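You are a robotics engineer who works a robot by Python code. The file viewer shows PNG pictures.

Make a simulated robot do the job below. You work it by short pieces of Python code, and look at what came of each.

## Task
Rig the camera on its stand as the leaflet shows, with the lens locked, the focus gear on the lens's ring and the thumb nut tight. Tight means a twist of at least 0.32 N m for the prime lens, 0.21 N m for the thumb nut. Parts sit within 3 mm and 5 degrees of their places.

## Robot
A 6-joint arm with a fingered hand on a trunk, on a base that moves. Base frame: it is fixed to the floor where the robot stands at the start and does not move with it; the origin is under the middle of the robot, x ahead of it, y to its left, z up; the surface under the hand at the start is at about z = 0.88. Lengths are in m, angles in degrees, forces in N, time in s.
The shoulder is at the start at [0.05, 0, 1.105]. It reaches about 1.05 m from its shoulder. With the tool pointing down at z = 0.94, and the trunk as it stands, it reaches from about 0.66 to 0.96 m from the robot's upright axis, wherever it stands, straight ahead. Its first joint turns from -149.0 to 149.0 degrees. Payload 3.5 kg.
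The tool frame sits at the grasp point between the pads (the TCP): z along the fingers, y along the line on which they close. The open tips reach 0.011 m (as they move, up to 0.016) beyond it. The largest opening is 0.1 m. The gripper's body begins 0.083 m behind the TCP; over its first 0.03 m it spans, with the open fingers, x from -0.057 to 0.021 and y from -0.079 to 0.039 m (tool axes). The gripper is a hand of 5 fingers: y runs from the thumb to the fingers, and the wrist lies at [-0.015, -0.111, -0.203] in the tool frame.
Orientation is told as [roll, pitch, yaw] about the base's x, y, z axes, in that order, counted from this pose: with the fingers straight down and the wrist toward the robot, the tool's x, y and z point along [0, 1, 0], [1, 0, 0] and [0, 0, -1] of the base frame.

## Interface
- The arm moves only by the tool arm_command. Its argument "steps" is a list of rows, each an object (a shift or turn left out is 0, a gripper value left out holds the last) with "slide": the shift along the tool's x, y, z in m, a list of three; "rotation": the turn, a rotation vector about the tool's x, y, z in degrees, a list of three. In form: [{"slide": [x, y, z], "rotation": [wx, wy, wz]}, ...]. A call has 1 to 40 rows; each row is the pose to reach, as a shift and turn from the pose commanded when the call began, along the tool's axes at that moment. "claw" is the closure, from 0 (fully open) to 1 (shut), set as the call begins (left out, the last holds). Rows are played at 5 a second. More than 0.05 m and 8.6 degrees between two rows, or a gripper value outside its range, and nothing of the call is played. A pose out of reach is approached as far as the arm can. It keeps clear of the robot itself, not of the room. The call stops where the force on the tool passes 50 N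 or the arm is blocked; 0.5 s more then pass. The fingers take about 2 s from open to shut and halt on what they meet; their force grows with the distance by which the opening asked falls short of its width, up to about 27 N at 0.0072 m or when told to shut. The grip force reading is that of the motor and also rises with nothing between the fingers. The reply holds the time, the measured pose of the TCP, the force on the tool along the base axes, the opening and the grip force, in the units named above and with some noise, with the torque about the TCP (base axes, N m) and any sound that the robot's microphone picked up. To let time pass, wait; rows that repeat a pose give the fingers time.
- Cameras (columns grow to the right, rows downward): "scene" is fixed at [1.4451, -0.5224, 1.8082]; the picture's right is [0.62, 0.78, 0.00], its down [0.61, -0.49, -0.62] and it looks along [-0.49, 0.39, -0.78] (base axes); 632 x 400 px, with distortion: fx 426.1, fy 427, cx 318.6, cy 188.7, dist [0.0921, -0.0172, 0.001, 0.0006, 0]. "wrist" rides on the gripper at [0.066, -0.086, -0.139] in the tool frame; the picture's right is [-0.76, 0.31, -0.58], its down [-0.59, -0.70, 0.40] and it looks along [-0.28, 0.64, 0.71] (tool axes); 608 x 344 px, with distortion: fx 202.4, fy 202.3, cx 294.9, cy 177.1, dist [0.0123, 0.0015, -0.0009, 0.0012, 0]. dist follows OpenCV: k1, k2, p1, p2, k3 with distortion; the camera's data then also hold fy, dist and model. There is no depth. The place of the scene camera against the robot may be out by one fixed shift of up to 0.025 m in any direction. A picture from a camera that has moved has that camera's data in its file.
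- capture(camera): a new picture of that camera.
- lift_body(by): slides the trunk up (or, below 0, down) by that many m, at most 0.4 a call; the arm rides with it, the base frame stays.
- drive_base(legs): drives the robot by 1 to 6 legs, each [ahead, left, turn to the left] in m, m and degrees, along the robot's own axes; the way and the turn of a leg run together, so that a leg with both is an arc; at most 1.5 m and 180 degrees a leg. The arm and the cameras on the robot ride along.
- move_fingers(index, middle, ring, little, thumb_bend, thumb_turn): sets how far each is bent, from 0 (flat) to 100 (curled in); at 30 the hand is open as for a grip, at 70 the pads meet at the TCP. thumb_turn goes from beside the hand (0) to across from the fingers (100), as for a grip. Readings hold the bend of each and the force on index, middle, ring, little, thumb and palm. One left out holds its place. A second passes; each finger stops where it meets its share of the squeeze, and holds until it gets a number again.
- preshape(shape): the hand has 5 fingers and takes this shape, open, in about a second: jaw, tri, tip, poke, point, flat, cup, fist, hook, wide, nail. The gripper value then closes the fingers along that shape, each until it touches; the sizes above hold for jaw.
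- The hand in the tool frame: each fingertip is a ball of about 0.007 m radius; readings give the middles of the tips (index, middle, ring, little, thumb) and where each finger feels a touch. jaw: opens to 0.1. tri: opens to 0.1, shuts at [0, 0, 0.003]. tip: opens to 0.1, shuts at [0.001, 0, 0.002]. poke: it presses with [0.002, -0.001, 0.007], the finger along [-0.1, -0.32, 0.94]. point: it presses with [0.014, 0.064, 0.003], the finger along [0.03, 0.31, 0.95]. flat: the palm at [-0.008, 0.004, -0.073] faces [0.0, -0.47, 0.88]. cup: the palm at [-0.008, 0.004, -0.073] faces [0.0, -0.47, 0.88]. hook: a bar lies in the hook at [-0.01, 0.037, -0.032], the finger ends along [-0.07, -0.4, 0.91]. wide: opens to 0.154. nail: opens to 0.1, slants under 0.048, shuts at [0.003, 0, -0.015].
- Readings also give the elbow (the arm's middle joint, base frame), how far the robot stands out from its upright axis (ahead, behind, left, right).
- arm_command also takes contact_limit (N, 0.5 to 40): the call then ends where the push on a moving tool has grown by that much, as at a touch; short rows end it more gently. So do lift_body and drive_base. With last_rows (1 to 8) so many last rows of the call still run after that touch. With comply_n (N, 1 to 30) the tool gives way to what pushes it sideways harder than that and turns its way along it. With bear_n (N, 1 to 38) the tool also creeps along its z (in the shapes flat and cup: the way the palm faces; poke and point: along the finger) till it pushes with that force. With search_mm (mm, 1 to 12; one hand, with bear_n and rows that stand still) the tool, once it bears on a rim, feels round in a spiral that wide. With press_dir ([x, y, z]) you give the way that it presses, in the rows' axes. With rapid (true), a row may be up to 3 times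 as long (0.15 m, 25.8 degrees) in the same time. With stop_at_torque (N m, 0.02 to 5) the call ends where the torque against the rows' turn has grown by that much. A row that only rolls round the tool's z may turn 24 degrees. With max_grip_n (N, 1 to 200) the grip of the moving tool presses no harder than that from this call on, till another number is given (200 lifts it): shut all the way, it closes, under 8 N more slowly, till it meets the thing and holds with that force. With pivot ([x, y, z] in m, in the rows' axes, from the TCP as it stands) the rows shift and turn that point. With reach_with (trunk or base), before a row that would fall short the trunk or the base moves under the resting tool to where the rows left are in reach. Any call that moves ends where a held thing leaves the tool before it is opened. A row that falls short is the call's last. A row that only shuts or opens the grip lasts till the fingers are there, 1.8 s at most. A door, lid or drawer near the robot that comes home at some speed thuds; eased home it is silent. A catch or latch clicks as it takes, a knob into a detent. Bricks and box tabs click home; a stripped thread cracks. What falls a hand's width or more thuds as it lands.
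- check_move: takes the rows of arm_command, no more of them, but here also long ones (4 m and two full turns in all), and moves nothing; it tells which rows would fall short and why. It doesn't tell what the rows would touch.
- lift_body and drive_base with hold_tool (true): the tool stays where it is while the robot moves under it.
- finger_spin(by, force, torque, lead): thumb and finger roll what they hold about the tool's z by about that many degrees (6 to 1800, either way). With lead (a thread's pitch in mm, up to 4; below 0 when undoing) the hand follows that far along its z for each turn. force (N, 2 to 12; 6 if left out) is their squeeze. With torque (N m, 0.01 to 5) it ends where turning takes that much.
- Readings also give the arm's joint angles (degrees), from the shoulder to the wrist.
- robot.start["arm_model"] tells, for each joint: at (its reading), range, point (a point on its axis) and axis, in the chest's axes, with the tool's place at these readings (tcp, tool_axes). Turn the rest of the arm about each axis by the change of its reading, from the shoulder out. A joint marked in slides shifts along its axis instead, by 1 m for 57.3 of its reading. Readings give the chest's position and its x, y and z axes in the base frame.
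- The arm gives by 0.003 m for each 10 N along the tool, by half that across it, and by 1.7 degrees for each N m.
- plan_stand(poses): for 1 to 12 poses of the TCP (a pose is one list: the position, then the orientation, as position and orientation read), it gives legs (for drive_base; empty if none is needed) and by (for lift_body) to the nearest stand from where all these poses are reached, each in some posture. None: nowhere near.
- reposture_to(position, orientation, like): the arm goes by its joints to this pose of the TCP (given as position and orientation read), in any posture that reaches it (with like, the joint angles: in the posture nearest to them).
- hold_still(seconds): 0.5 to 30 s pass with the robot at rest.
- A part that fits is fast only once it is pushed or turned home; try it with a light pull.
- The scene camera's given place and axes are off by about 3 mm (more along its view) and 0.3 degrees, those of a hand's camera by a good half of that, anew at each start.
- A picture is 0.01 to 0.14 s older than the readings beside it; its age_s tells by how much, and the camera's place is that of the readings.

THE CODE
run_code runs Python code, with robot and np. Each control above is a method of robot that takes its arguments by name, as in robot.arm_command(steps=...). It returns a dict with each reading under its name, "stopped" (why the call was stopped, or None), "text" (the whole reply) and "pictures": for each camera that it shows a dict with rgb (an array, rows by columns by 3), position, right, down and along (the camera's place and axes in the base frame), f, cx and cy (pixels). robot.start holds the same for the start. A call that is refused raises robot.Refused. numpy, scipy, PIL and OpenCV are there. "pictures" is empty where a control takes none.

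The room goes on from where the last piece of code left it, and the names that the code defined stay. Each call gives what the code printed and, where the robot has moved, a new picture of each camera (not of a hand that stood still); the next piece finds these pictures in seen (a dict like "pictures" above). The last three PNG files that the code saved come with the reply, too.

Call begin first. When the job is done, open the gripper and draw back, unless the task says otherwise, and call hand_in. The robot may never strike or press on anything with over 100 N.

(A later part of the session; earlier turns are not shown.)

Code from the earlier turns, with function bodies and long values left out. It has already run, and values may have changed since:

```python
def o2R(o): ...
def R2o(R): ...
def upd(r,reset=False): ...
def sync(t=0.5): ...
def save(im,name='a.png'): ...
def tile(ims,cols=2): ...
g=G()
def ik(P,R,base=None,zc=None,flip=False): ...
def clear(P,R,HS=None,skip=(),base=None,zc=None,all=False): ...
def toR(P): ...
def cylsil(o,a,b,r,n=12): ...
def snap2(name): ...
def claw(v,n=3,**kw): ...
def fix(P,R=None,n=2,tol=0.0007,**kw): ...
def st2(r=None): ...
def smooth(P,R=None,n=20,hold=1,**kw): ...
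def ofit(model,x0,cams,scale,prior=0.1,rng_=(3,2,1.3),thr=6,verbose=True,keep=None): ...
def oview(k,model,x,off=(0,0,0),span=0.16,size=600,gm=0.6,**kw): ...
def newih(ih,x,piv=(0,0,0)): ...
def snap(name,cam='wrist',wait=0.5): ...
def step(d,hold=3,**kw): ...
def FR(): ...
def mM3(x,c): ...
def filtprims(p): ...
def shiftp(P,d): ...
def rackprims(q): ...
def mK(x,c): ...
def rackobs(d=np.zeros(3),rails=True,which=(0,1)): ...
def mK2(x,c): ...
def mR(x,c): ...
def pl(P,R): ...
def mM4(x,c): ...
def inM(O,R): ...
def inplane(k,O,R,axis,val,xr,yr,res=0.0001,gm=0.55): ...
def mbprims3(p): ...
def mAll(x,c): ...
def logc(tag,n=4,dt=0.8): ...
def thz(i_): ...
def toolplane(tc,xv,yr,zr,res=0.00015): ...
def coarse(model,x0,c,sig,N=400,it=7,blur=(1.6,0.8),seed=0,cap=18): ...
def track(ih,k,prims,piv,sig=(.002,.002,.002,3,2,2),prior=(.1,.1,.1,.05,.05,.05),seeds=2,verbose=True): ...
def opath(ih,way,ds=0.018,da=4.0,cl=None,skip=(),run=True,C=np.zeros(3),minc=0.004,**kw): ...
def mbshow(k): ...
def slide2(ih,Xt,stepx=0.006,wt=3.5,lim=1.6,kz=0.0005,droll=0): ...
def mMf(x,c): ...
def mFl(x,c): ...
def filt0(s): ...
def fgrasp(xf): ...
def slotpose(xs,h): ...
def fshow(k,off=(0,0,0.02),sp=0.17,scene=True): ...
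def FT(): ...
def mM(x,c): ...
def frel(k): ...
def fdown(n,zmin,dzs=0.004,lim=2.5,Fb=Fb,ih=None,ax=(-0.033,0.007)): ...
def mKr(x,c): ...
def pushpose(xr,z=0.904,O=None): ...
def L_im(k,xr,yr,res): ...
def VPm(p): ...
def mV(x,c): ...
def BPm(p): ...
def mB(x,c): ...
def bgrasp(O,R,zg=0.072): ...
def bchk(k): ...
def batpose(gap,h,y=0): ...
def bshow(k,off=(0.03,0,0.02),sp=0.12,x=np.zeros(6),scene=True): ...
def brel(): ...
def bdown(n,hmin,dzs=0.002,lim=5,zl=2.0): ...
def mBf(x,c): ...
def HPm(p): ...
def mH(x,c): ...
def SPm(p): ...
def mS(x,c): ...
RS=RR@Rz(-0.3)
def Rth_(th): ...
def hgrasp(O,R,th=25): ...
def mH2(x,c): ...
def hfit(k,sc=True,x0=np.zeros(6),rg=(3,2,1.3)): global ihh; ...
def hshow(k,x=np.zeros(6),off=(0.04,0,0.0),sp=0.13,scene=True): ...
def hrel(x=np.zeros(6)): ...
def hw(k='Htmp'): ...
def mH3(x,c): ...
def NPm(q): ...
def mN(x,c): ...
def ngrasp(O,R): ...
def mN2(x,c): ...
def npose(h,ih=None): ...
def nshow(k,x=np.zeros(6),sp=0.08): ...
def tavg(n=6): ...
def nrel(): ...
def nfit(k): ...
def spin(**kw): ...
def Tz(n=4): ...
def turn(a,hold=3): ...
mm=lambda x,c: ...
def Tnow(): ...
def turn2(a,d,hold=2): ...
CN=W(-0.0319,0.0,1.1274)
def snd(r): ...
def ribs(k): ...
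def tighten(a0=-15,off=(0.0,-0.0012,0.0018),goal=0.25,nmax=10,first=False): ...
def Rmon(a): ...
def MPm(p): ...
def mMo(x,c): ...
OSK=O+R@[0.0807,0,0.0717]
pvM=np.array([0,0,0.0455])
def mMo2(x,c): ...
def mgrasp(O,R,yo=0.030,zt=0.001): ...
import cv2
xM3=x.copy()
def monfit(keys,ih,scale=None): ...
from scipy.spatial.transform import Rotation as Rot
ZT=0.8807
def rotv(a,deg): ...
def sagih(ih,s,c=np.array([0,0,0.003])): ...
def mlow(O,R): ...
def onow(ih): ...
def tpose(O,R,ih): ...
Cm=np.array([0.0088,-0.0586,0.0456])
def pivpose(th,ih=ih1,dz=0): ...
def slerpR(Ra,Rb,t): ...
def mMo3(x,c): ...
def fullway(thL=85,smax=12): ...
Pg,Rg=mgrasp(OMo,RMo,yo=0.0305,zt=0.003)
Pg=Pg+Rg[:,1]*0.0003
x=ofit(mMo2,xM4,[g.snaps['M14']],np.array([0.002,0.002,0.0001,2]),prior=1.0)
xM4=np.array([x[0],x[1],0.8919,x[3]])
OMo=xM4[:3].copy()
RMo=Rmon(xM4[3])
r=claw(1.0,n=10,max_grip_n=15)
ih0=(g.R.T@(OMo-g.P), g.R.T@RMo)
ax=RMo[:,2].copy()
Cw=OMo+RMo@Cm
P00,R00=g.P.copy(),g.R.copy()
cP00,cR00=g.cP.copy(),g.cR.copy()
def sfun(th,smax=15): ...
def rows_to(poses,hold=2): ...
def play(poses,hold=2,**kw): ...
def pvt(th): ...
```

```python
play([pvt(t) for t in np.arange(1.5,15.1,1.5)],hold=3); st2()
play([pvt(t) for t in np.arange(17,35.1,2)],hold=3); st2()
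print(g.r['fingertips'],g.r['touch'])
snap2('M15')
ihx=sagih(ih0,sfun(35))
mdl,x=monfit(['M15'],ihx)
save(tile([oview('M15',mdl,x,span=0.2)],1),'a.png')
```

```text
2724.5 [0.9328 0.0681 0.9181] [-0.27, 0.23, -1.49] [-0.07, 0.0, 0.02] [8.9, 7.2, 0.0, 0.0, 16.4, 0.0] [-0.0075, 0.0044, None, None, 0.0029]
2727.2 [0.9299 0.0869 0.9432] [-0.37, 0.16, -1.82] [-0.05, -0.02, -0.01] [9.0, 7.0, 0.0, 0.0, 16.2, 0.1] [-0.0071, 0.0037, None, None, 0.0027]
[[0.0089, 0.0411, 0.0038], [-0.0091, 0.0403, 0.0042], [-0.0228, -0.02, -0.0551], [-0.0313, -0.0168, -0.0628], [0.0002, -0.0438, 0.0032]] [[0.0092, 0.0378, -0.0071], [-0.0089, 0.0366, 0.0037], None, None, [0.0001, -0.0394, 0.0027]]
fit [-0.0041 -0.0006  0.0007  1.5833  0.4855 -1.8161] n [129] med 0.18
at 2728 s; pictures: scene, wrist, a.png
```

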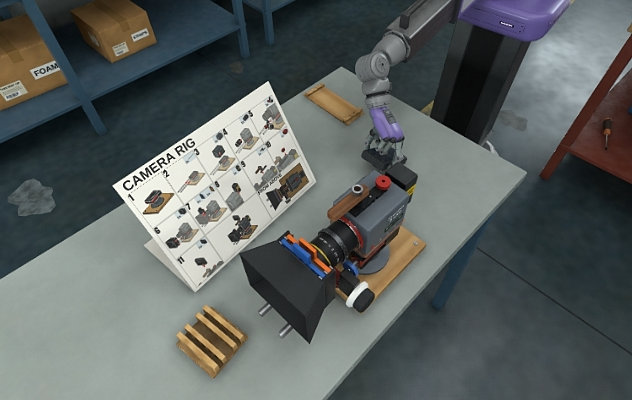

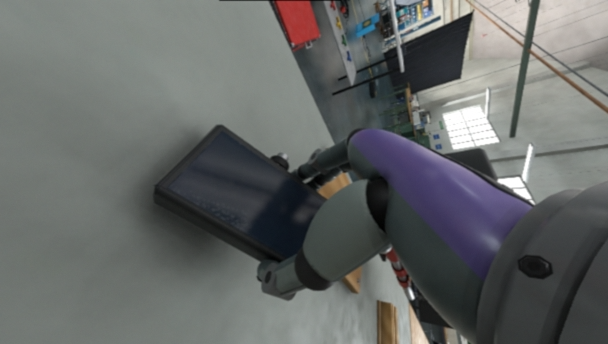

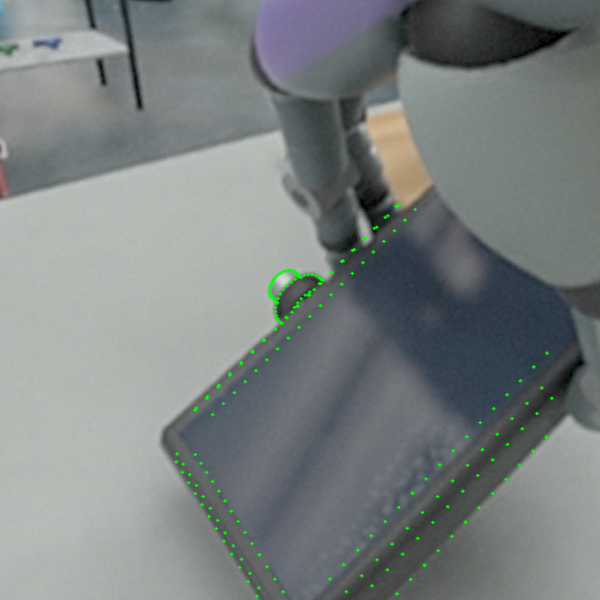

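```python
ims=[]
for s in [0,3,6]:
    ihx=sagih(ih0,s); mdl,x=monfit(['M15'],ihx)
    ihn=newih(ihx,x,pvM); O,R=onow(ihn)
    print(s,'rel',np.round(np.degrees(Rot.from_matrix(ihn[1]@ih0[1].T).as_rotvec()),1),'low',round(mlow(O,R)-ZT,4),'tcp in mon',np.round(-ihn[1].T@ihn[0],4))
    ims.append(oview('M15',mdl,x,span=0.22))
save(tile(ims,3),'a.png')
```

```text
fit [-0.0021  0.0004  0.002   0.2048 -4.5415  2.6869] n [116] med 0.29
0 rel [ 4.5 -2.7  0.2] low 0.0106 tcp in mon [-0.0012  0.0304  0.0427]
fit [0.0005 0.0001 0.0007 0.6617 0.3676 1.4647] n [159] med 0.14
3 rel [-0.4 -4.5  0.7] low 0.0069 tcp in mon [-0.0042  0.0309  0.0436]
fit [-0.001  -0.      0.0006  0.6917  0.3922 -1.5459] n [158] med 0.13
6 rel [-0.4 -4.5  0.7] low 0.0068 tcp in mon [-0.0043  0.0309  0.0437]
at 2728 s; pictures: a.png
```

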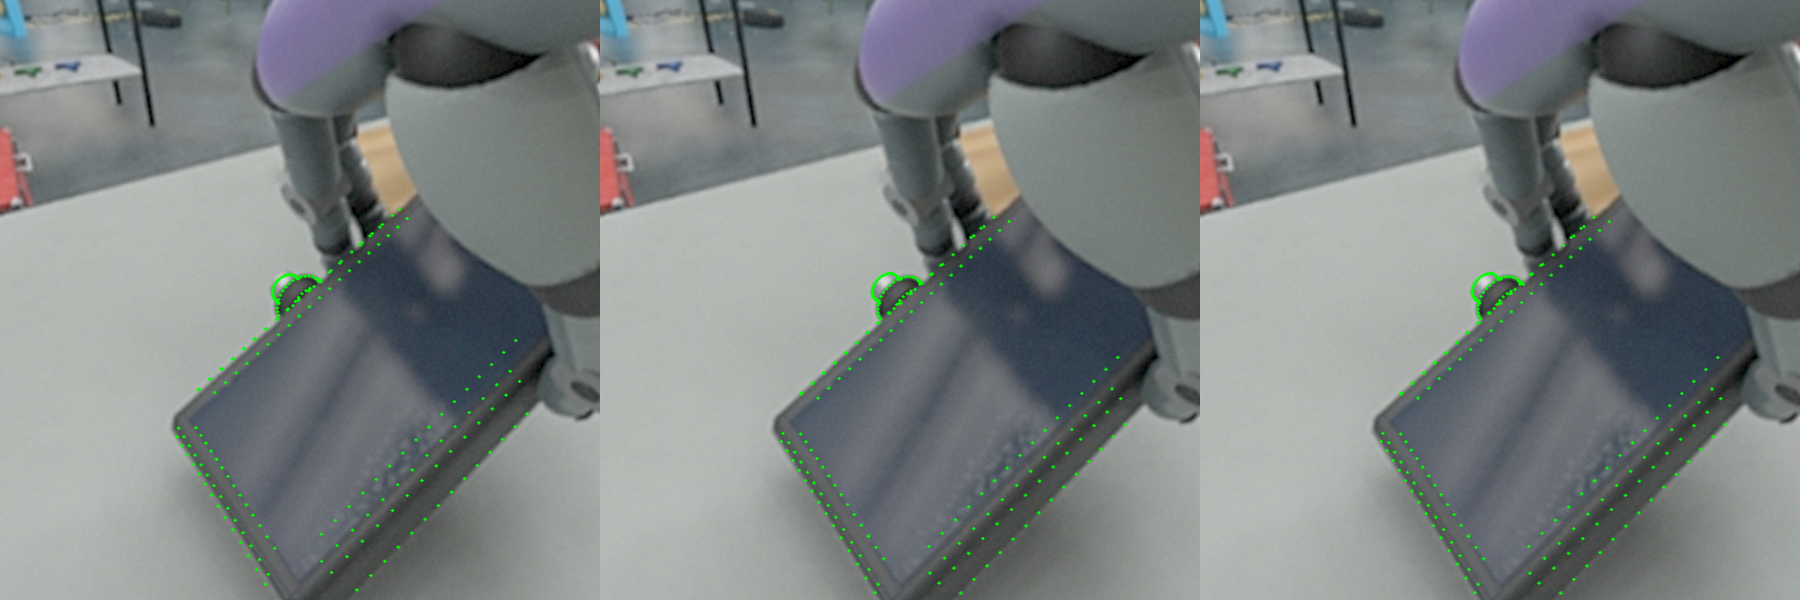

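```python
ihM=newih(sagih(ih0,6),x,pvM)
Oa,Ra=onow(ihM); tha=np.degrees(np.arcsin(Ra[2,1])); print(tha)
def pv2(th):
    R=rotv(ax,th-tha)@Ra; O=Cw-R@Cm; O[2]+=ZT-mlow(O,R)+0.009
    return O,R
ps=[tpose(*pv2(t),ihM) for t in np.linspace(tha+2.5,65,14)]
print([np.round(clear(P,R,skip=('mon',))[0],3) for P,R in ps[::3]])
play(ps,hold=2); st2()
Ob,Rb=pv2(65); P0,R0=ps[-1]
ps=[]
for t in np.linspace(0.04,1,25):
    Rm=slerpR(Rb,RS,t); Rt=Rm@ihM[1].T
    P=P0+[0,0,0.07*min(1,t*1.6)]
    O=P+Rt@ihM[0]
    ps.append((P,Rt))
    if round(t*25)%4==1: print(round(t,2),np.round(ik(P,Rt)[0]),ik(P,Rt)[1],np.round(clear(P,Rt,skip=('mon',))[0],3),round(mlow(O,Rm)-ZT,3))
print(robot.check_move(steps=rows_to(ps,0))['text'])
```

```text
27.95310619892907
[np.float64(0.054), np.float64(0.063), np.float64(0.07), np.float64(0.076), np.float64(0.081)]
2731.0 [0.9278 0.126  0.979 ] [0.02, 0.07, -1.81] [-0.03, 0.04, -0.02] [8.8, 6.5, 0.1, 0.0, 15.4, 0.1] [-0.0069, 0.0039, None, None, 0.0025]
0.04 [   0.   79.    0.    4.   62.  -34. -146.] True 0.084 0.012
0.2 [  -2.   83.    0.    4.   43.  -34. -141.] True 0.092 0.025
0.36 [  -5.   86.    0.    4.   25.  -36. -138.] True 0.102 0.044
0.52 [  -7.   88.    0.    4.    9.  -38. -136.] True 0.112 0.069
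0.68 [ -10.   88.    0.    4.   -6.  -40. -136.] True 0.114 0.095
0.84 [ -13.   87.    0.    4.  -20.  -40. -136.] True 0.109 0.113
1.0 [ -15.   86.    0.    4.  -34.  -40. -136.] True 0.107 0.136
every row is in reach
fingertips at the last pose, as now bent (base frame): [[0.918, 0.122, 1.007], [0.936, 0.122, 1.007], [0.949, 0.181, 1.068], [0.958, 0.19, 1.065], [0.927, 0.123, 1.092]]
at 2731 s; pictures: scene, wrist
```

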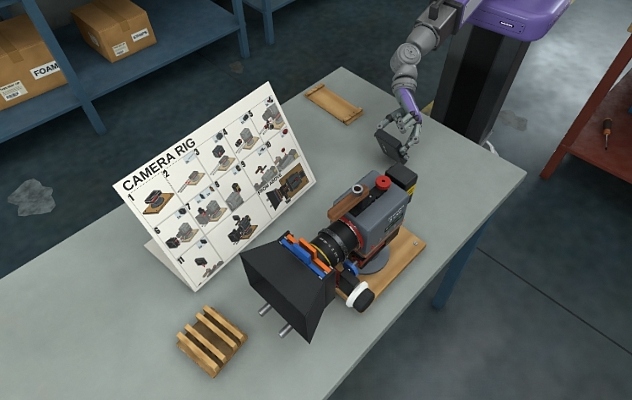

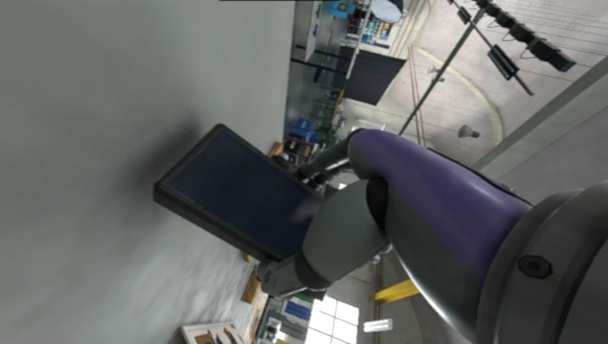

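```python
ps=[]
for t in np.linspace(0.04,1,25):
    Rm=slerpR(Rb,RS,t); Rt=Rm@ihM[1].T
    ps.append((P0+[0,0,0.025*min(1,t*2.5)],Rt))
print([np.round(clear(P,R,skip=('mon',))[0],3) for P,R in ps[::3]],[round(mlow(P+R@ihM[0],R@ihM[1])-ZT,3) for P,R in ps[::3]])
play(ps[:12],hold=2); st2()
if min(g.r['finger forces'][0],g.r['finger forces'][4])>3:
    play(ps[12:],hold=3); st2()
print(g.r['fingertips'],g.r['touch'])
snap2('M16')
mdl,x=monfit(['M16'],ihM)
save(tile([oview('M16',mdl,x,span=0.2),oview('M16s',mdl,x,span=0.2)],2),'a.png')
```

```text
[np.float64(0.082), np.float64(0.082), np.float64(0.083), np.float64(0.084), np.float64(0.079), np.float64(0.071), np.float64(0.066), np.float64(0.063), np.float64(0.062)] [np.float64(0.01), np.float64(0.013), np.float64(0.02), np.float64(0.03), np.float64(0.036), np.float64(0.046), np.float64(0.058), np.float64(0.074), np.float64(0.091)]
2734.9 [0.9273 0.1254 1.004 ] [-0.29, -0.06, -2.21] [0.02, -0.01, 0.04] [9.3, 7.3, 0.0, 0.1, 15.2, 0.1] [-0.0066, 0.0042, None, None, 0.0039]
2738.5 [0.9282 0.128  1.0024] [-0.18, 0.22, -2.11] [0.02, -0.07, 0.0] [9.7, 7.4, 0.0, 0.0, 14.8, 0.0] [-0.0073, 0.004, None, None, 0.0032]
[[0.0089, 0.0411, 0.0038], [-0.0086, 0.0416, 0.0036], [-0.0228, -0.02, -0.0551], [-0.0313, -0.0168, -0.0628], [-0.0002, -0.044, 0.0036]] [[0.0088, 0.0373, -0.0073], [-0.0094, 0.0368, 0.004], None, None, [0.0, -0.0392, 0.0032]]
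fit [ 0.0006 -0.0002 -0.0001  0.0626  1.0123 -0.5969] n [157] med 0.16
at 2739 s; pictures: scene, wrist, a.png
```

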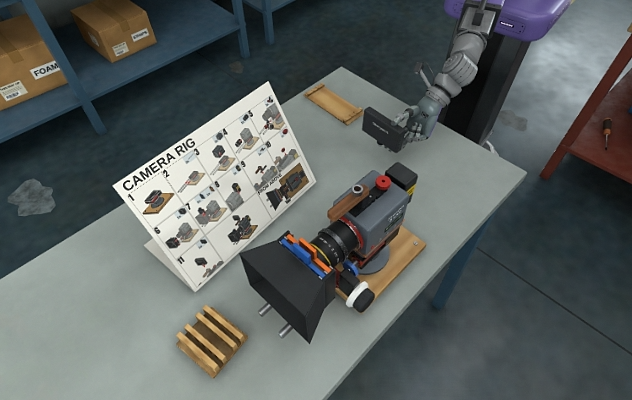

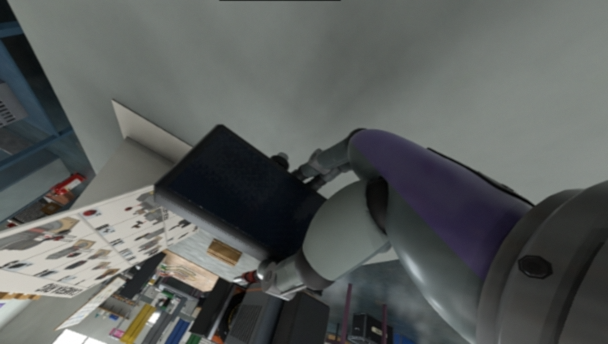

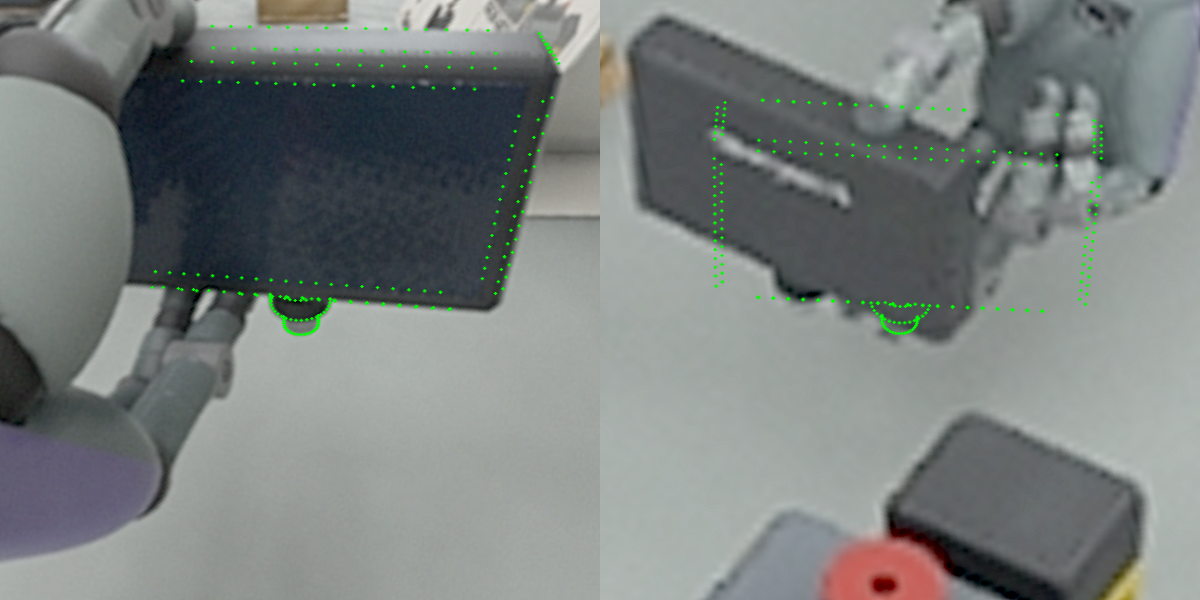

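```python
ihM=newih(ihM,x,pvM)
Pf,Rf=tpose(OSK,RS,ihM); print(Pf,R2o(Rf),toR(Pf))
g.obs.pop('mon',None)
for base in [(0.70,0.72,-76.5),(0.80,0.73,-76.5),(0.9,0.73,-80)]:
    for dz in [0,0.04]:
        q=ik(Pf+[0,0,dz],Rf,base=base); print(base,dz,np.round(q[0]),q[1],clear(Pf+[0,0,dz],Rf,base=base))
Pl=np.array([0.928,0.128,1.27])
print(ik(Pl,Rf))
r=smooth(Pl,Rf,n=25,hold=2); st2()
```

```text
[ 1.1332 -0.1591  1.224 ] [-102.2      83.0009  -70.3413] [0.0444 0.0307 1.224 ]
(0.7, 0.72, -76.5) 0 [ -21.  100.    0.   17.  -32.  -55. -140.] True (0.0039989618886426565, 'hsock')
(0.7, 0.72, -76.5) 0.04 [ -21.  102.    0.   17.  -31.  -57. -142.] True (0.03271376519540138, 'hsock')
(0.8, 0.73, -76.5) 0 [ -14.  100.    0.   14.  -26.  -52. -148.] True (0.0039989618886426565, 'hsock')
(0.8, 0.73, -76.5) 0.04 [ -14.  103.    0.   15.  -25.  -54. -150.] True (0.03271376519540138, 'hsock')
(0.9, 0.73, -80) 0 [ -10.  101.    0.   12.  -19.  -49. -157.] True (0.0039989618886426565, 'hsock')
(0.9, 0.73, -80) 0.04 [ -10.  104.    0.   12.  -19.  -52. -158.] True (0.03271376519540138, 'hsock')
(array([ -14.8,  107.9,    0. ,    5. ,  -24.9,  -59.1, -150.9]), True)
2744.8 [0.9291 0.1289 1.2688] [-0.12, 0.18, -2.38] [0.02, -0.08, 0.0] [9.9, 7.3, 0.0, 0.0, 15.0, 0.0] [-0.0071, 0.0038, None, None, 0.0025]
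at 2745 s; pictures: scene, wrist
```

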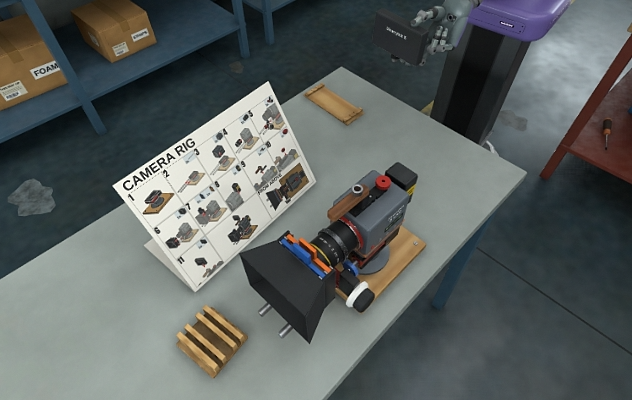

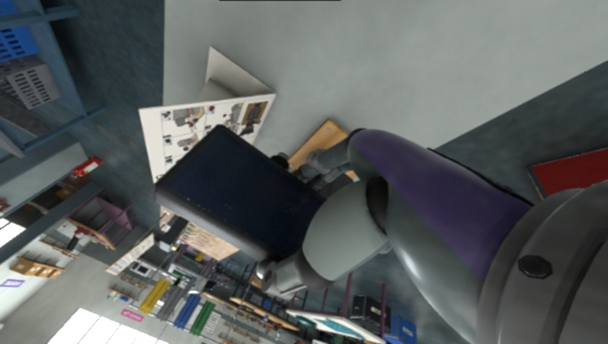

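```python
b=np.array(g.r['robot x, y, heading']); d=np.array([0.75,0.73])-b[:2]; h=np.radians(b[2])
legs=[[float(d@[np.cos(h),np.sin(h)]),float(d@[-np.sin(h),np.cos(h)]),0]]
r=robot.drive_base(legs=legs); upd(r,True)
print(r['stopped'],r['robot x, y, heading'],r['joint angles'],r['position'],r['orientation'])
sync(); st2()
Pa=Pf+[0,0,0.046]-RS[:,0]*0.03
print(robot.check_move(steps=rows_to([(Pa,Rf),(Pf+[0,0,0.03],Rf),(Pf,Rf)],0))['text'])
r=smooth(Pa,Rf,n=25,hold=2); st2()
snap2('M17')
```

```text
None [0.7555, 0.728, -76.2] [-14.7, 108.1, 0.0, 4.8, -25.2, -59.0, -150.9] [1.0139, 0.0018, 1.2701] [164.6, 88.2, -103.1]
2746.8 [ 1.0135 -0.0001  1.2702] [-0.36, -0.04, -2.24] [0.05, -0.04, 0.0] [9.9, 7.3, 0.0, 0.1, 14.8, 0.0] [-0.0071, 0.0044, None, None, 0.0023]
would fall short: row 1, 2, 3 (row 1: joint 3 at its end (1 is at the shoulder); short by 0.016 m and 5.0 degrees; no clear posture reaches the last pose from here; it does with the base 0.1 m ahead and 0.0 to the left; it does with the tool turned by [-1.0, 4.0, 30.0] degrees about the base axes; with reach_with the robot looks for a place from which the rows are in reach)
fingertips at the last pose, as now bent (base frame): [[0.932, -0.186, 1.195], [0.941, -0.201, 1.199], [0.995, -0.175, 1.26], [1.007, -0.178, 1.258], [0.932, -0.182, 1.283]]
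Traceback (most recent call last):
  File "code398", line 8, in <module>
    r=smooth(Pa,Rf,n=25,hold=2); st2()
  File "code83", line 6, in smooth
    if not c['text'].startswith('every row is in reach'): raise RuntimeError(c['text'])
                                                          ^^^^^^^^^^^^^^^^^^^^^^^^^^^^^
RuntimeError: would fall short: row 21, 22, 23, 24, 25, 26, 27 (row 21: joint 3 at its end (1 is at the shoulder); short by 0.004 m and 1.0 degrees; no clear posture reaches the last pose from here; it does with the base 0.1 m ahead and 0.0 to the left; it does with the tool turned by [-1.0, 4.0, 30.0] degrees about the base axes; with reach_with the robot looks for a place from which the rows are in reach)
fingertips at the last pose, as now bent (base frame): [[0.953, -0.163, 1.241], [0.962, -0.179, 1.244], [1.017, -0.152, 1.306], [1.028, -0.156, 1.304], [0.954, -0.159, 1.328]]
at 2747 s; pictures: scene, wrist
```

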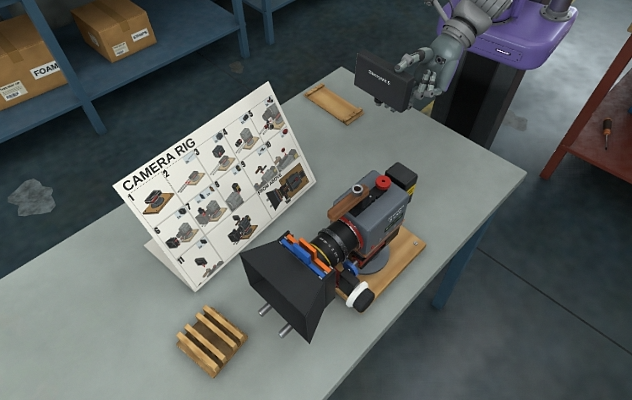

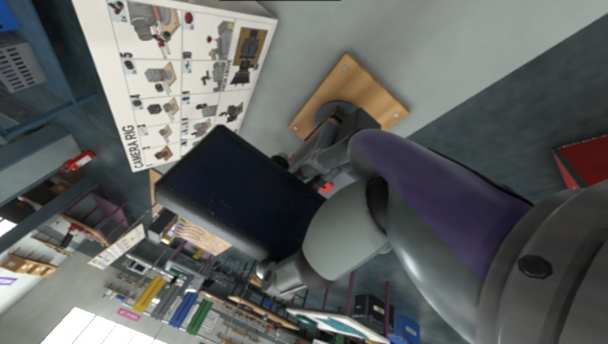

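```python
print(g.r['orientation']); print(g.R); print(g.cR); print(Rf); print(o2R(g.r['orientation']))
c=robot.capture(camera='wrist')['pictures']['wrist']
Cb=np.array([c['right'],c['down'],c['along']]).T
Ct=np.array([[-0.76,0.31,-0.58],[-0.59,-0.70,0.40],[-0.28,0.64,0.71]]).T
print(Cb@np.linalg.inv(Ct))
print(R2o(Rf),R2o(o2R([164.6,88.2,-103.1])))
```

```text
[161.7, 88.2, -106.0]
[[-0.4556 -0.1091  0.8835]
 [-0.8872 -0.0256 -0.4607]
 [ 0.0729 -0.9937 -0.0851]]
[[-0.4556 -0.1091  0.8835]
 [-0.8872 -0.0256 -0.4607]
 [ 0.0729 -0.9937 -0.0851]]
[[-0.9992 -0.0047  0.0392]
 [-0.039  -0.0253 -0.9989]
 [ 0.0057 -0.9997  0.0251]]
[[-0.4556 -0.1091  0.8835]
 [-0.8872 -0.0256 -0.4607]
 [ 0.0729 -0.9937 -0.0851]]
[[-0.9972 -0.0065  0.045 ]
 [-0.0388 -0.0338 -0.9984]
 [ 0.006  -1.0017  0.028 ]]
[-102.2      83.0009  -70.3413] [ 164.6   88.2 -103.1]
at 2747 s; pictures: none, as the robot has not moved
```

```python
import types,dis
mine=set('R0 P0 R1 O1 Ra Rb Oa Ob ax Cw Cm way ps x x0 b d h c r q o s P R Rt Rm O t th ih ih0 ih1 ihx ihn ihM mdl ims im k n f v z yaw Ph Pl Pa Pf Rf Pg Rg F0 ZT Rot Slerp rotv play rows_to tpose onow mlow mcor base zc gx i dz legs Cb Ct smax tha P00 R00 cP00 cR00 sfun pvt pv2 fullway slerpR sagih pivpose monfit mMo3 xM3 xM4 e'.split())
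def gl(code):
    s=set(i.argval for i in dis.get_instructions(code) if i.opname in('LOAD_GLOBAL','LOAD_NAME'))
    for cc in code.co_consts:
        if isinstance(cc,types.CodeType): s|=gl(cc)
    return s
for nm,fn in list(globals().items()):
    if isinstance(fn,types.FunctionType) and fn.__code__.co_filename.startswith('code'):
        num=int(fn.__code__.co_filename[4:])
        if num<374:
            u=gl(fn.__code__)&mine
            if u: print(nm,fn.__code__.co_filename,u)
```

```text
o2R code3 {'R0', 'Rot'}
R2o code3 {'R0', 'Rot'}
rv code3 {'Rot'}
fix code33 {'Rot'}
push code48 {'play'}
fpush code49 {'play'}
smooth code83 {'Rot', 'play'}
nowpose code87 {'Rot'}
twist code106 {'play'}
objnow code123 {'Rot'}
fuse code127 {'Rot'}
midih code147 {'Rot'}
step code148 {'play'}
ffgo code175 {'Rg', 'Pg'}
opath code229 {'play', 'Rot'}
frel code272 {'Rot'}
brel code309 {'Rot'}
hrel code327 {'Rot'}
npose code340 {'ihn'}
nshow code340 {'ihn'}
nrel code342 {'ihn'}
turn code346 {'play'}
turn2 code350 {'play'}
tighten code360 {'play'}
at 2747 s; pictures: none, as the robot has not moved
```

```python
R0=np.array([[0,1.,0],[1,0,0],[0,0,-1]])
import io
for fn in (step,smooth,upd):
    print(fn.__name__,[ (i.opname[:9],i.argrepr) for i in dis.get_instructions(fn) if i.opname.startswith(('LOAD_G','LOAD_FAST','LOAD_CONST','STORE_ATTR','LOAD_ATTR','CALL'))])
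def play(poses,hold=0,**kw):
    rows=rows_to(poses,hold)
    r=robot.arm_command(steps=rows,**kw)
    if r['stopped'] is None:
        upd(r); g.cP,g.cR=np.array(poses[-1][0],float).copy(),poses[-1][1].copy()
    else:
        upd(r,True); print('STOP',r['stopped'])
    return r
sync()
print(g.R,g.cR,R2o(Rf))
```

```text
step [('LOAD_GLOB', 'g'), ('LOAD_ATTR', 'cP'), ('LOAD_GLOB', 'RR'), ('LOAD_GLOB', 'np'), ('LOAD_ATTR', 'array + NULL|self'), ('LOAD_FAST', 'd'), ('LOAD_GLOB', 'float'), ('CALL', ''), ('LOAD_GLOB', 'play + NULL'), ('LOAD_FAST', 'P'), ('LOAD_GLOB', 'g'), ('LOAD_ATTR', 'cR'), ('LOAD_FAST', 'hold'), ('LOAD_CONS', '1'), ('LOAD_FAST', 'kw'), ('CALL_FUNC', ''), ('LOAD_GLOB', 'RR'), ('LOAD_ATTR', 'T'), ('LOAD_GLOB', 'np'), ('LOAD_ATTR', 'array + NULL|self'), ('LOAD_FAST', 'r'), ('LOAD_ATTR', 'get + NULL|self'), ('LOAD_CONS', "'mean force'"), ('LOAD_FAST', 'r'), ('LOAD_CONS', "'contact_force'"), ('CALL', ''), ('CALL', '')]
smooth [('LOAD_FAST', 'R'), ('LOAD_GLOB', 'g'), ('LOAD_ATTR', 'cR'), ('LOAD_FAST', 'R'), ('LOAD_GLOB', 'Rot'), ('LOAD_ATTR', 'from_matrix + NULL|self'), ('LOAD_GLOB', 'g'), ('LOAD_ATTR', 'cR'), ('LOAD_ATTR', 'T'), ('LOAD_FAST', 'R'), ('CALL', ''), ('LOAD_ATTR', 'as_rotvec + NULL|self'), ('LOAD_CONS', 'True'), ('LOAD_CONS', "('degrees',)"), ('CALL_KW', ''), ('LOAD_GLOB', 'np'), ('LOAD_ATTR', 'arange + NULL|self'), ('LOAD_CONS', '1'), ('LOAD_FAST', 'n'), ('LOAD_CONS', '1'), ('CALL', ''), ('LOAD_FAST', 'n'), ('LOAD_CONS', '0.5'), ('LOAD_CONS', '0.5'), ('LOAD_GLOB', 'np'), ('LOAD_ATTR', 'cos + NULL|self'), ('LOAD_GLOB', 'np'), ('LOAD_ATTR', 'pi'), ('LOAD_FAST', 't'), ('CALL', ''), ('LOAD_FAST', 's_'), ('LOAD_FAST', 'u'), ('LOAD_GLOB', 'g'), ('LOAD_ATTR', 'cP'), ('LOAD_GLOB', 'np'), ('LOAD_ATTR', 'array + NULL|self'), ('LOAD_FAST', 'P'), ('CALL',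 ''), ('LOAD_GLOB', 'g'), ('LOAD_ATTR', 'cP'), ('LOAD_FAST', 'u'), ('LOAD_GLOB', 'g'), ('LOAD_ATTR', 'cR'), ('LOAD_GLOB', 'rv + NULL'), ('LOAD_FAST', 'w, u'), ('CALL', ''), ('LOAD_FAST', 'poses, poses'), ('LOAD_CONS', '-1'), ('LOAD_FAST', 'hold'), ('LOAD_GLOB', 'robot'), ('LOAD_ATTR', 'check_move + NULL|self'), ('LOAD_GLOB', 'mkrows + NULL'), ('LOAD_FAST', 'poses'), ('LOAD_CONS', 'None'), ('LOAD_CONS', '40'), ('CALL', ''), ('LOAD_CONS', "('steps',)"), ('CALL_KW', ''), ('LOAD_FAST', 'c'), ('LOAD_CONS', "'text'"), ('LOAD_ATTR', 'startswith + NULL|self'), ('LOAD_CONS', "'every row is in reach'"), ('CALL', ''), ('LOAD_GLOB', 'RuntimeError + NULL'), ('LOAD_FAST', 'c'), ('LOAD_CONS', "'text'"), ('CALL', ''), ('LOAD_GLOB', 'play + NULL'), ('LOAD_FAST', 'poses'), ('LOAD_FAST', 'kw'), ('CALL_FUNC', '')]
upd [('LOAD_CONS', "'position'"), ('LOAD_FAST', 'r'), ('LOAD_FAST', 'r'), ('LOAD_GLOB', 'g'), ('STORE_ATT', 'r'), ('LOAD_GLOB', 'np'), ('LOAD_ATTR', 'array + NULL|self'), ('LOAD_FAST', 'r'), ('LOAD_CONS', "'position'"), ('LOAD_GLOB', 'float'), ('CALL', ''), ('LOAD_GLOB', 'g'), ('STORE_ATT', 'P'), ('LOAD_GLOB', 'o2R + NULL'), ('LOAD_FAST', 'r'), ('LOAD_CONS', "'orientation'"), ('CALL', ''), ('LOAD_GLOB', 'g'), ('STORE_ATT', 'R'), ('LOAD_FAST', 'reset'), ('LOAD_FAST', 'r'), ('LOAD_ATTR', 'get + NULL|self'), ('LOAD_CONS', "'stopped'"), ('CALL', ''), ('LOAD_GLOB', 'g'), ('LOAD_ATTR', 'P'), ('LOAD_ATTR', 'copy + NULL|self'), ('CALL', ''), ('LOAD_GLOB', 'g'), ('STORE_ATT', 'cP'), ('LOAD_GLOB', 'g'), ('LOAD_ATTR', 'R'), ('LOAD_ATTR', 'copy + NULL|self'), ('CALL', ''), ('LOAD_GLOB', 'g'), ('STORE_ATT', 'cR'), ('LOAD_FAST', 'r'), ('LOAD_ATTR', 'get + NULL|self'), ('LOAD_CONS', "'pictures'"), ('CALL', ''), ('LOAD_FAST', 'r'), ('LOAD_CONS', "'pictures'"), ('LOAD_GLOB', 'g'), ('STORE_ATT', 'pics'),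 ('LOAD_FAST', 'r')]
[[-0.9992 -0.0087  0.0403]
 [-0.04   -0.0302 -0.9987]
 [ 0.0099 -0.9995  0.0298]] [[-0.9992 -0.0087  0.0403]
 [-0.04   -0.0302 -0.9987]
 [ 0.0099 -0.9995  0.0298]] [ 167.1471   88.5276 -100.612 ]
at 2747 s; pictures: scene, wrist
```

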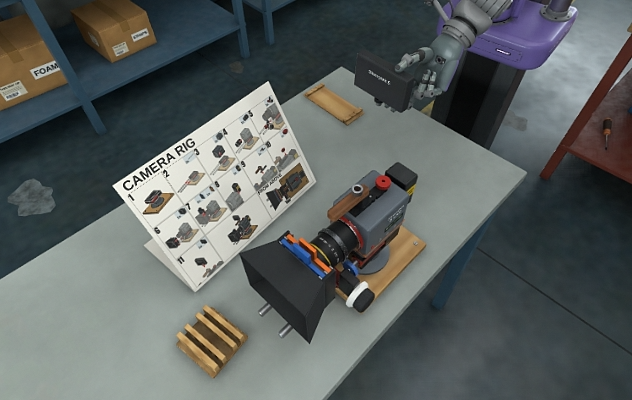

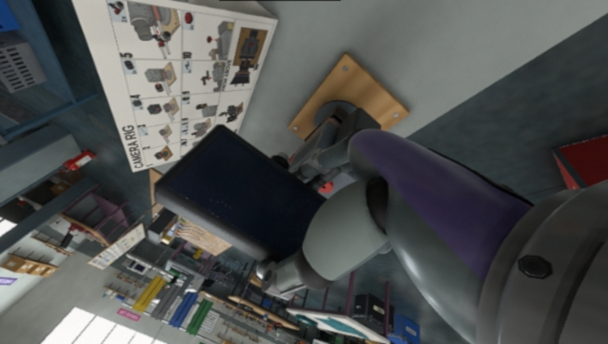

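```python
snap('M17')
mdl,xx=monfit(['M17'],ihM); ihM=newih(ihM,xx,pvM)
Pf,Rf=tpose(OSK,RS,ihM); print(toR(Pf))
Pa=Pf+[0,0,0.046]-RS[:,0]*0.03
print(robot.check_move(steps=rows_to([(Pa,Rf),(Pf+[0,0,0.03],Rf),(Pf,Rf)],0))['text'])
r=smooth(Pa,Rf,n=25,hold=2); st2()
snap2('M18')
```

```text
fit [-0.0001 -0.0005 -0.0004  0.749  -0.5845  0.944 ] n [151] med 0.22
[0.0451 0.0312 1.2241]
every row is in reach
fingertips at the last pose, as now bent (base frame): [[1.124, -0.163, 1.181], [1.142, -0.164, 1.182], [1.156, -0.104, 1.243], [1.165, -0.095, 1.239], [1.135, -0.162, 1.268]]
2753.9 [ 1.1307 -0.13    1.2689] [-0.18, -0.12, -1.79] [-0.01, -0.07, 0.02] [9.8, 7.2, 0.0, 0.0, 15.0, 0.0] [-0.0067, 0.0042, None, None, 0.0033]
at 2754 s; pictures: scene, wrist
```

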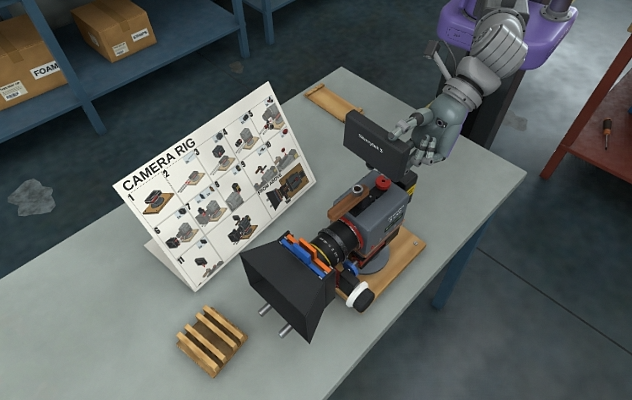

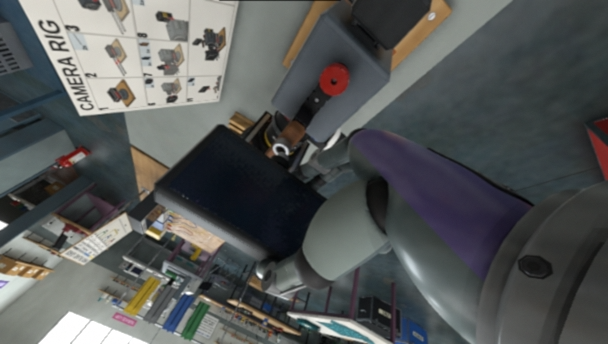

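```python
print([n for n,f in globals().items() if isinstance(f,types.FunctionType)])
print(g.snaps['M18'].keys(), g.snaps['M18s'].keys())
def prj(c,pts):
    pts=np.atleast_2d(pts)-np.array(c['position'])
    X=pts@np.array([c['right'],c['down'],c['along']]).T
    K=np.array([[c['f'],0,c['cx']],[0,c.get('fy',c['f']),c['cy']],[0,0,1.]])
    uv,_=cv2.projectPoints(X,np.zeros(3),np.zeros(3),K,np.array(c['dist'],float))
    return uv[:,0]
def circ(C,r,R=np.eye(3),n=24):
    a=np.linspace(0,2*np.pi,n,endpoint=False)
    return C+np.c_[r*np.cos(a),r*np.sin(a),0*a]@R.T
def zoom(c,ctr,half,sets,sc=12,gm=0.7):
    u=prj(c,ctr)[0]; x0,y0=int(u[0]-half),int(u[1]-half)
    im=c['rgb'][max(y0,0):y0+2*half,max(x0,0):x0+2*half]; x0=max(x0,0);y0=max(y0,0)
    im=(255*(cv2.resize(im,None,fx=sc,fy=sc,interpolation=cv2.INTER_CUBIC)/255.)**gm).astype(np.uint8).copy()
    for pts,col in sets:
        for p in prj(c,pts):
            cv2.circle(im,(int(round((p[0]-x0+0.5)*sc)),int(round((p[1]-y0+0.5)*sc))),2,col,-1)
    return im
def sview(k,half=28):
    O,R=onow(ihM)
    sets=[(circ(OSK,0.010),(0,255,0)),(circ(OSK,0.006),(0,255,0)),(circ(O,0.0099,R),(255,0,0)),(circ(O-R[:,2]*0.01,0.0058,R),(255,255,0)),(circ(CN*[1,1,0]+[0,0,1.132],0.015),(0,255,255))]
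    return tile([zoom(g.snaps[k],OSK+[0,0,0.01],half,sets),zoom(g.snaps[k+'s'],OSK+[0,0,0.01],half,sets)],2)
save(sview('M18',36),'a.png')
```

```text
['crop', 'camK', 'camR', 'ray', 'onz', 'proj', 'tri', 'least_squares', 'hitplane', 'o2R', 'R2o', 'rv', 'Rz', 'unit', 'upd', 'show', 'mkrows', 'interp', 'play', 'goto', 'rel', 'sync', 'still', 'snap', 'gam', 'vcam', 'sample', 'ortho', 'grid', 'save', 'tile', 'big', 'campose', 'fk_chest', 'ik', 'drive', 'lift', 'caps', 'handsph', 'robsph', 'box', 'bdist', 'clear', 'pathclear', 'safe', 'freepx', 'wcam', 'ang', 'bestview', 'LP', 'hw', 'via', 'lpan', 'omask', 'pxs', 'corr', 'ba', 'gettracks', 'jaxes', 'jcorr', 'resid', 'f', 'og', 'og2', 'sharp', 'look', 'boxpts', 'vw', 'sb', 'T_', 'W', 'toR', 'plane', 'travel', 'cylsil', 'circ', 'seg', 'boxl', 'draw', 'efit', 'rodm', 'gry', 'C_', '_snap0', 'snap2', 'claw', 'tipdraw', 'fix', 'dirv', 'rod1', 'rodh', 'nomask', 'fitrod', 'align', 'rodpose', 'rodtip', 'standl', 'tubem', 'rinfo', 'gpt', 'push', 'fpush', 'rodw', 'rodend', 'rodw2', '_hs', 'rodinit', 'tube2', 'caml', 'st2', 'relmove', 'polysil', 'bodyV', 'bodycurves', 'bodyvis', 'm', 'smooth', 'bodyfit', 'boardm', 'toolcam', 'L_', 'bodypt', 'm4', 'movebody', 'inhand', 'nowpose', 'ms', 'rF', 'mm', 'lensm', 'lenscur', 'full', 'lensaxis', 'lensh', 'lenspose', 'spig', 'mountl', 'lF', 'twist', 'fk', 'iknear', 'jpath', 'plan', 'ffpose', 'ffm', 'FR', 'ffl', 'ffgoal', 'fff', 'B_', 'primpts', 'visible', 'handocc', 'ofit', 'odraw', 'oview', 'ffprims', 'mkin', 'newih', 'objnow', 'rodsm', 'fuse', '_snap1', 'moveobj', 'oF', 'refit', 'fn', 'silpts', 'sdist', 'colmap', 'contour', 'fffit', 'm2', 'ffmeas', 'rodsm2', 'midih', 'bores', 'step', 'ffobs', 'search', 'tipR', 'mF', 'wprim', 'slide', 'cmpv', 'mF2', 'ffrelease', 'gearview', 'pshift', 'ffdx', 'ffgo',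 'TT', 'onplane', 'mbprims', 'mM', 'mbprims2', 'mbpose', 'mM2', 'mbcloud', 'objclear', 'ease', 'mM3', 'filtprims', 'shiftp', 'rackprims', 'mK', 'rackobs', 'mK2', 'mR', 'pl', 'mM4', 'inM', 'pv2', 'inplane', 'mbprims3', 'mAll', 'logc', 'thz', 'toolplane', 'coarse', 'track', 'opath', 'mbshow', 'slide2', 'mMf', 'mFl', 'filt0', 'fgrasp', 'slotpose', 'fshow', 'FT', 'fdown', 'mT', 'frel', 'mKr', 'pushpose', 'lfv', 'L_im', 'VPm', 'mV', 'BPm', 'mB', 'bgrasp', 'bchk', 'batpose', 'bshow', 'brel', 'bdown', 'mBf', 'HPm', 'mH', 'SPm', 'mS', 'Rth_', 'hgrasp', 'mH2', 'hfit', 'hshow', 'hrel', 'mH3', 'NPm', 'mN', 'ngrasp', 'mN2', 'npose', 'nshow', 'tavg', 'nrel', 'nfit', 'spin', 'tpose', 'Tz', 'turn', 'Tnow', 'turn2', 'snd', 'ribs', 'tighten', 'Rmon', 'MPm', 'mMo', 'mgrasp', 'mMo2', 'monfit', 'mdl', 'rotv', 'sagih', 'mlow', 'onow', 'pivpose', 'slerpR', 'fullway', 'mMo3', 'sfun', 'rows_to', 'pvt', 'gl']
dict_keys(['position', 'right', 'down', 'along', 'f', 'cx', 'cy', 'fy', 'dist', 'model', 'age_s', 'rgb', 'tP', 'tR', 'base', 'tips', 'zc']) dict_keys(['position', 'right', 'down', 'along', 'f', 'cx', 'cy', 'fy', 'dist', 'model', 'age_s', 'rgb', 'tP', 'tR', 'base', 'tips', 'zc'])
at 2754 s; pictures: a.png
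```

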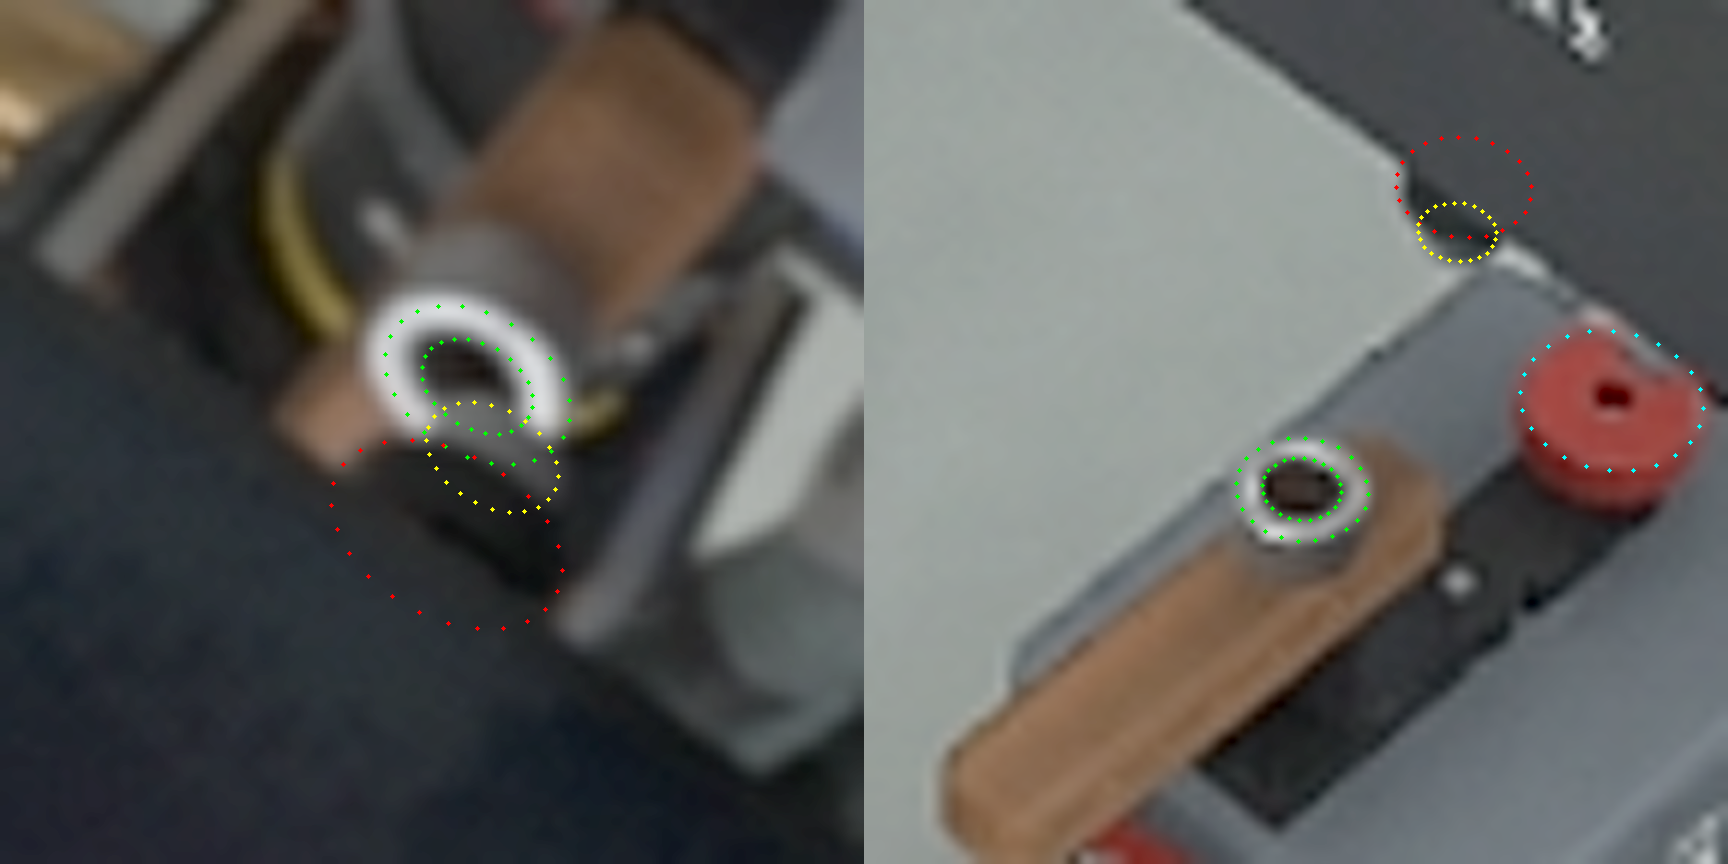

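```python
circ3=circ
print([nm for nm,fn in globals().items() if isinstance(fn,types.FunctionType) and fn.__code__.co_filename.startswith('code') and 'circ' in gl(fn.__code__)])
print([ (i.opname[:9],i.argrepr) for i in dis.get_instructions(cylsil)][:80])
Pb=Pf+[0,0,0.03]+RS[:,0]*0.018
r=smooth(Pb,Rf,n=12,hold=2); st2()
Pb=Pf+[0,0,0.016]+RS[:,0]*0.018
r=smooth(Pb,Rf,n=8,hold=3,contact_limit=3); st2()
snap2('M19')
save(sview('M19',36),'a.png')
```

```text
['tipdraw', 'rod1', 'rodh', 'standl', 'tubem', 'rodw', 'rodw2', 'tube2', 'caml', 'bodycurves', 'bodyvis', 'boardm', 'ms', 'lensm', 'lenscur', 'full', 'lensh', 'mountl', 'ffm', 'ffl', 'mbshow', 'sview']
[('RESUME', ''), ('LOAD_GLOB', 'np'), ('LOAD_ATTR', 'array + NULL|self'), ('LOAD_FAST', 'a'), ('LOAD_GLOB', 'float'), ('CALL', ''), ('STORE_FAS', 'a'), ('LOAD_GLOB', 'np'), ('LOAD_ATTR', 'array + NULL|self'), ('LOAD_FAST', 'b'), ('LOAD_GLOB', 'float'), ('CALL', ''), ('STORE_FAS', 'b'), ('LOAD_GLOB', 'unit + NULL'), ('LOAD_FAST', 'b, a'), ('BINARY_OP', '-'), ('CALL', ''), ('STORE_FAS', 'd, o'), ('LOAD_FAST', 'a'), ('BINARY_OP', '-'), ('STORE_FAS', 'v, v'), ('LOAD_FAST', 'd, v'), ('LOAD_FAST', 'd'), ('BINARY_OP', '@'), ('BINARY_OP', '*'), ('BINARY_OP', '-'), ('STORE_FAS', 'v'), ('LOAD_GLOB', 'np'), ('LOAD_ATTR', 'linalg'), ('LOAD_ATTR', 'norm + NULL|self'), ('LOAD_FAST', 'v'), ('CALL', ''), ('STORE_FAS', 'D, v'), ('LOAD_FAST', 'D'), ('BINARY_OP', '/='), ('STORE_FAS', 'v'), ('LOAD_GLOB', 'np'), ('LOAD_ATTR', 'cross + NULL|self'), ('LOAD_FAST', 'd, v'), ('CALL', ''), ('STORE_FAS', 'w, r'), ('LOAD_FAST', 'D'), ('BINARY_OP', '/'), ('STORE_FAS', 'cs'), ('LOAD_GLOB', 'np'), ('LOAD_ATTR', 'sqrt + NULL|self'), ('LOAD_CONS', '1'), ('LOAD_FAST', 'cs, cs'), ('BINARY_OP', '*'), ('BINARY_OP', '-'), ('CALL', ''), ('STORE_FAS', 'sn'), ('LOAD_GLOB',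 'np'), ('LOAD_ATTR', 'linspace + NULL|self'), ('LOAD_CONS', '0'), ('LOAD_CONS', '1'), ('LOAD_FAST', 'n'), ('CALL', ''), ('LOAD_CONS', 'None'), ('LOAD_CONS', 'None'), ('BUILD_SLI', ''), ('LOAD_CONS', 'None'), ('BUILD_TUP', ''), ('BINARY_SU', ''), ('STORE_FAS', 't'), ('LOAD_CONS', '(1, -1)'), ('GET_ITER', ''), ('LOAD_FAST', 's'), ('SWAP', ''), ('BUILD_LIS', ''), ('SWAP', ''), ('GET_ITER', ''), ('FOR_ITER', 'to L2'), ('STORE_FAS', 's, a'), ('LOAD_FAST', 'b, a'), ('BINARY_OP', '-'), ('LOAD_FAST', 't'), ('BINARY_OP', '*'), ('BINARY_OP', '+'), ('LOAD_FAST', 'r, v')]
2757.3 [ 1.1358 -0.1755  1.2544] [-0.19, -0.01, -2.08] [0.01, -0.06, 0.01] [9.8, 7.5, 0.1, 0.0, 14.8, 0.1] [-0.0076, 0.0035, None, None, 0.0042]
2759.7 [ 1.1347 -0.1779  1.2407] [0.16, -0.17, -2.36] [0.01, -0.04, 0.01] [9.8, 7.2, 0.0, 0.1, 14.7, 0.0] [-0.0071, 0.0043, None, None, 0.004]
at 2760 s; pictures: scene, wrist, a.png
```

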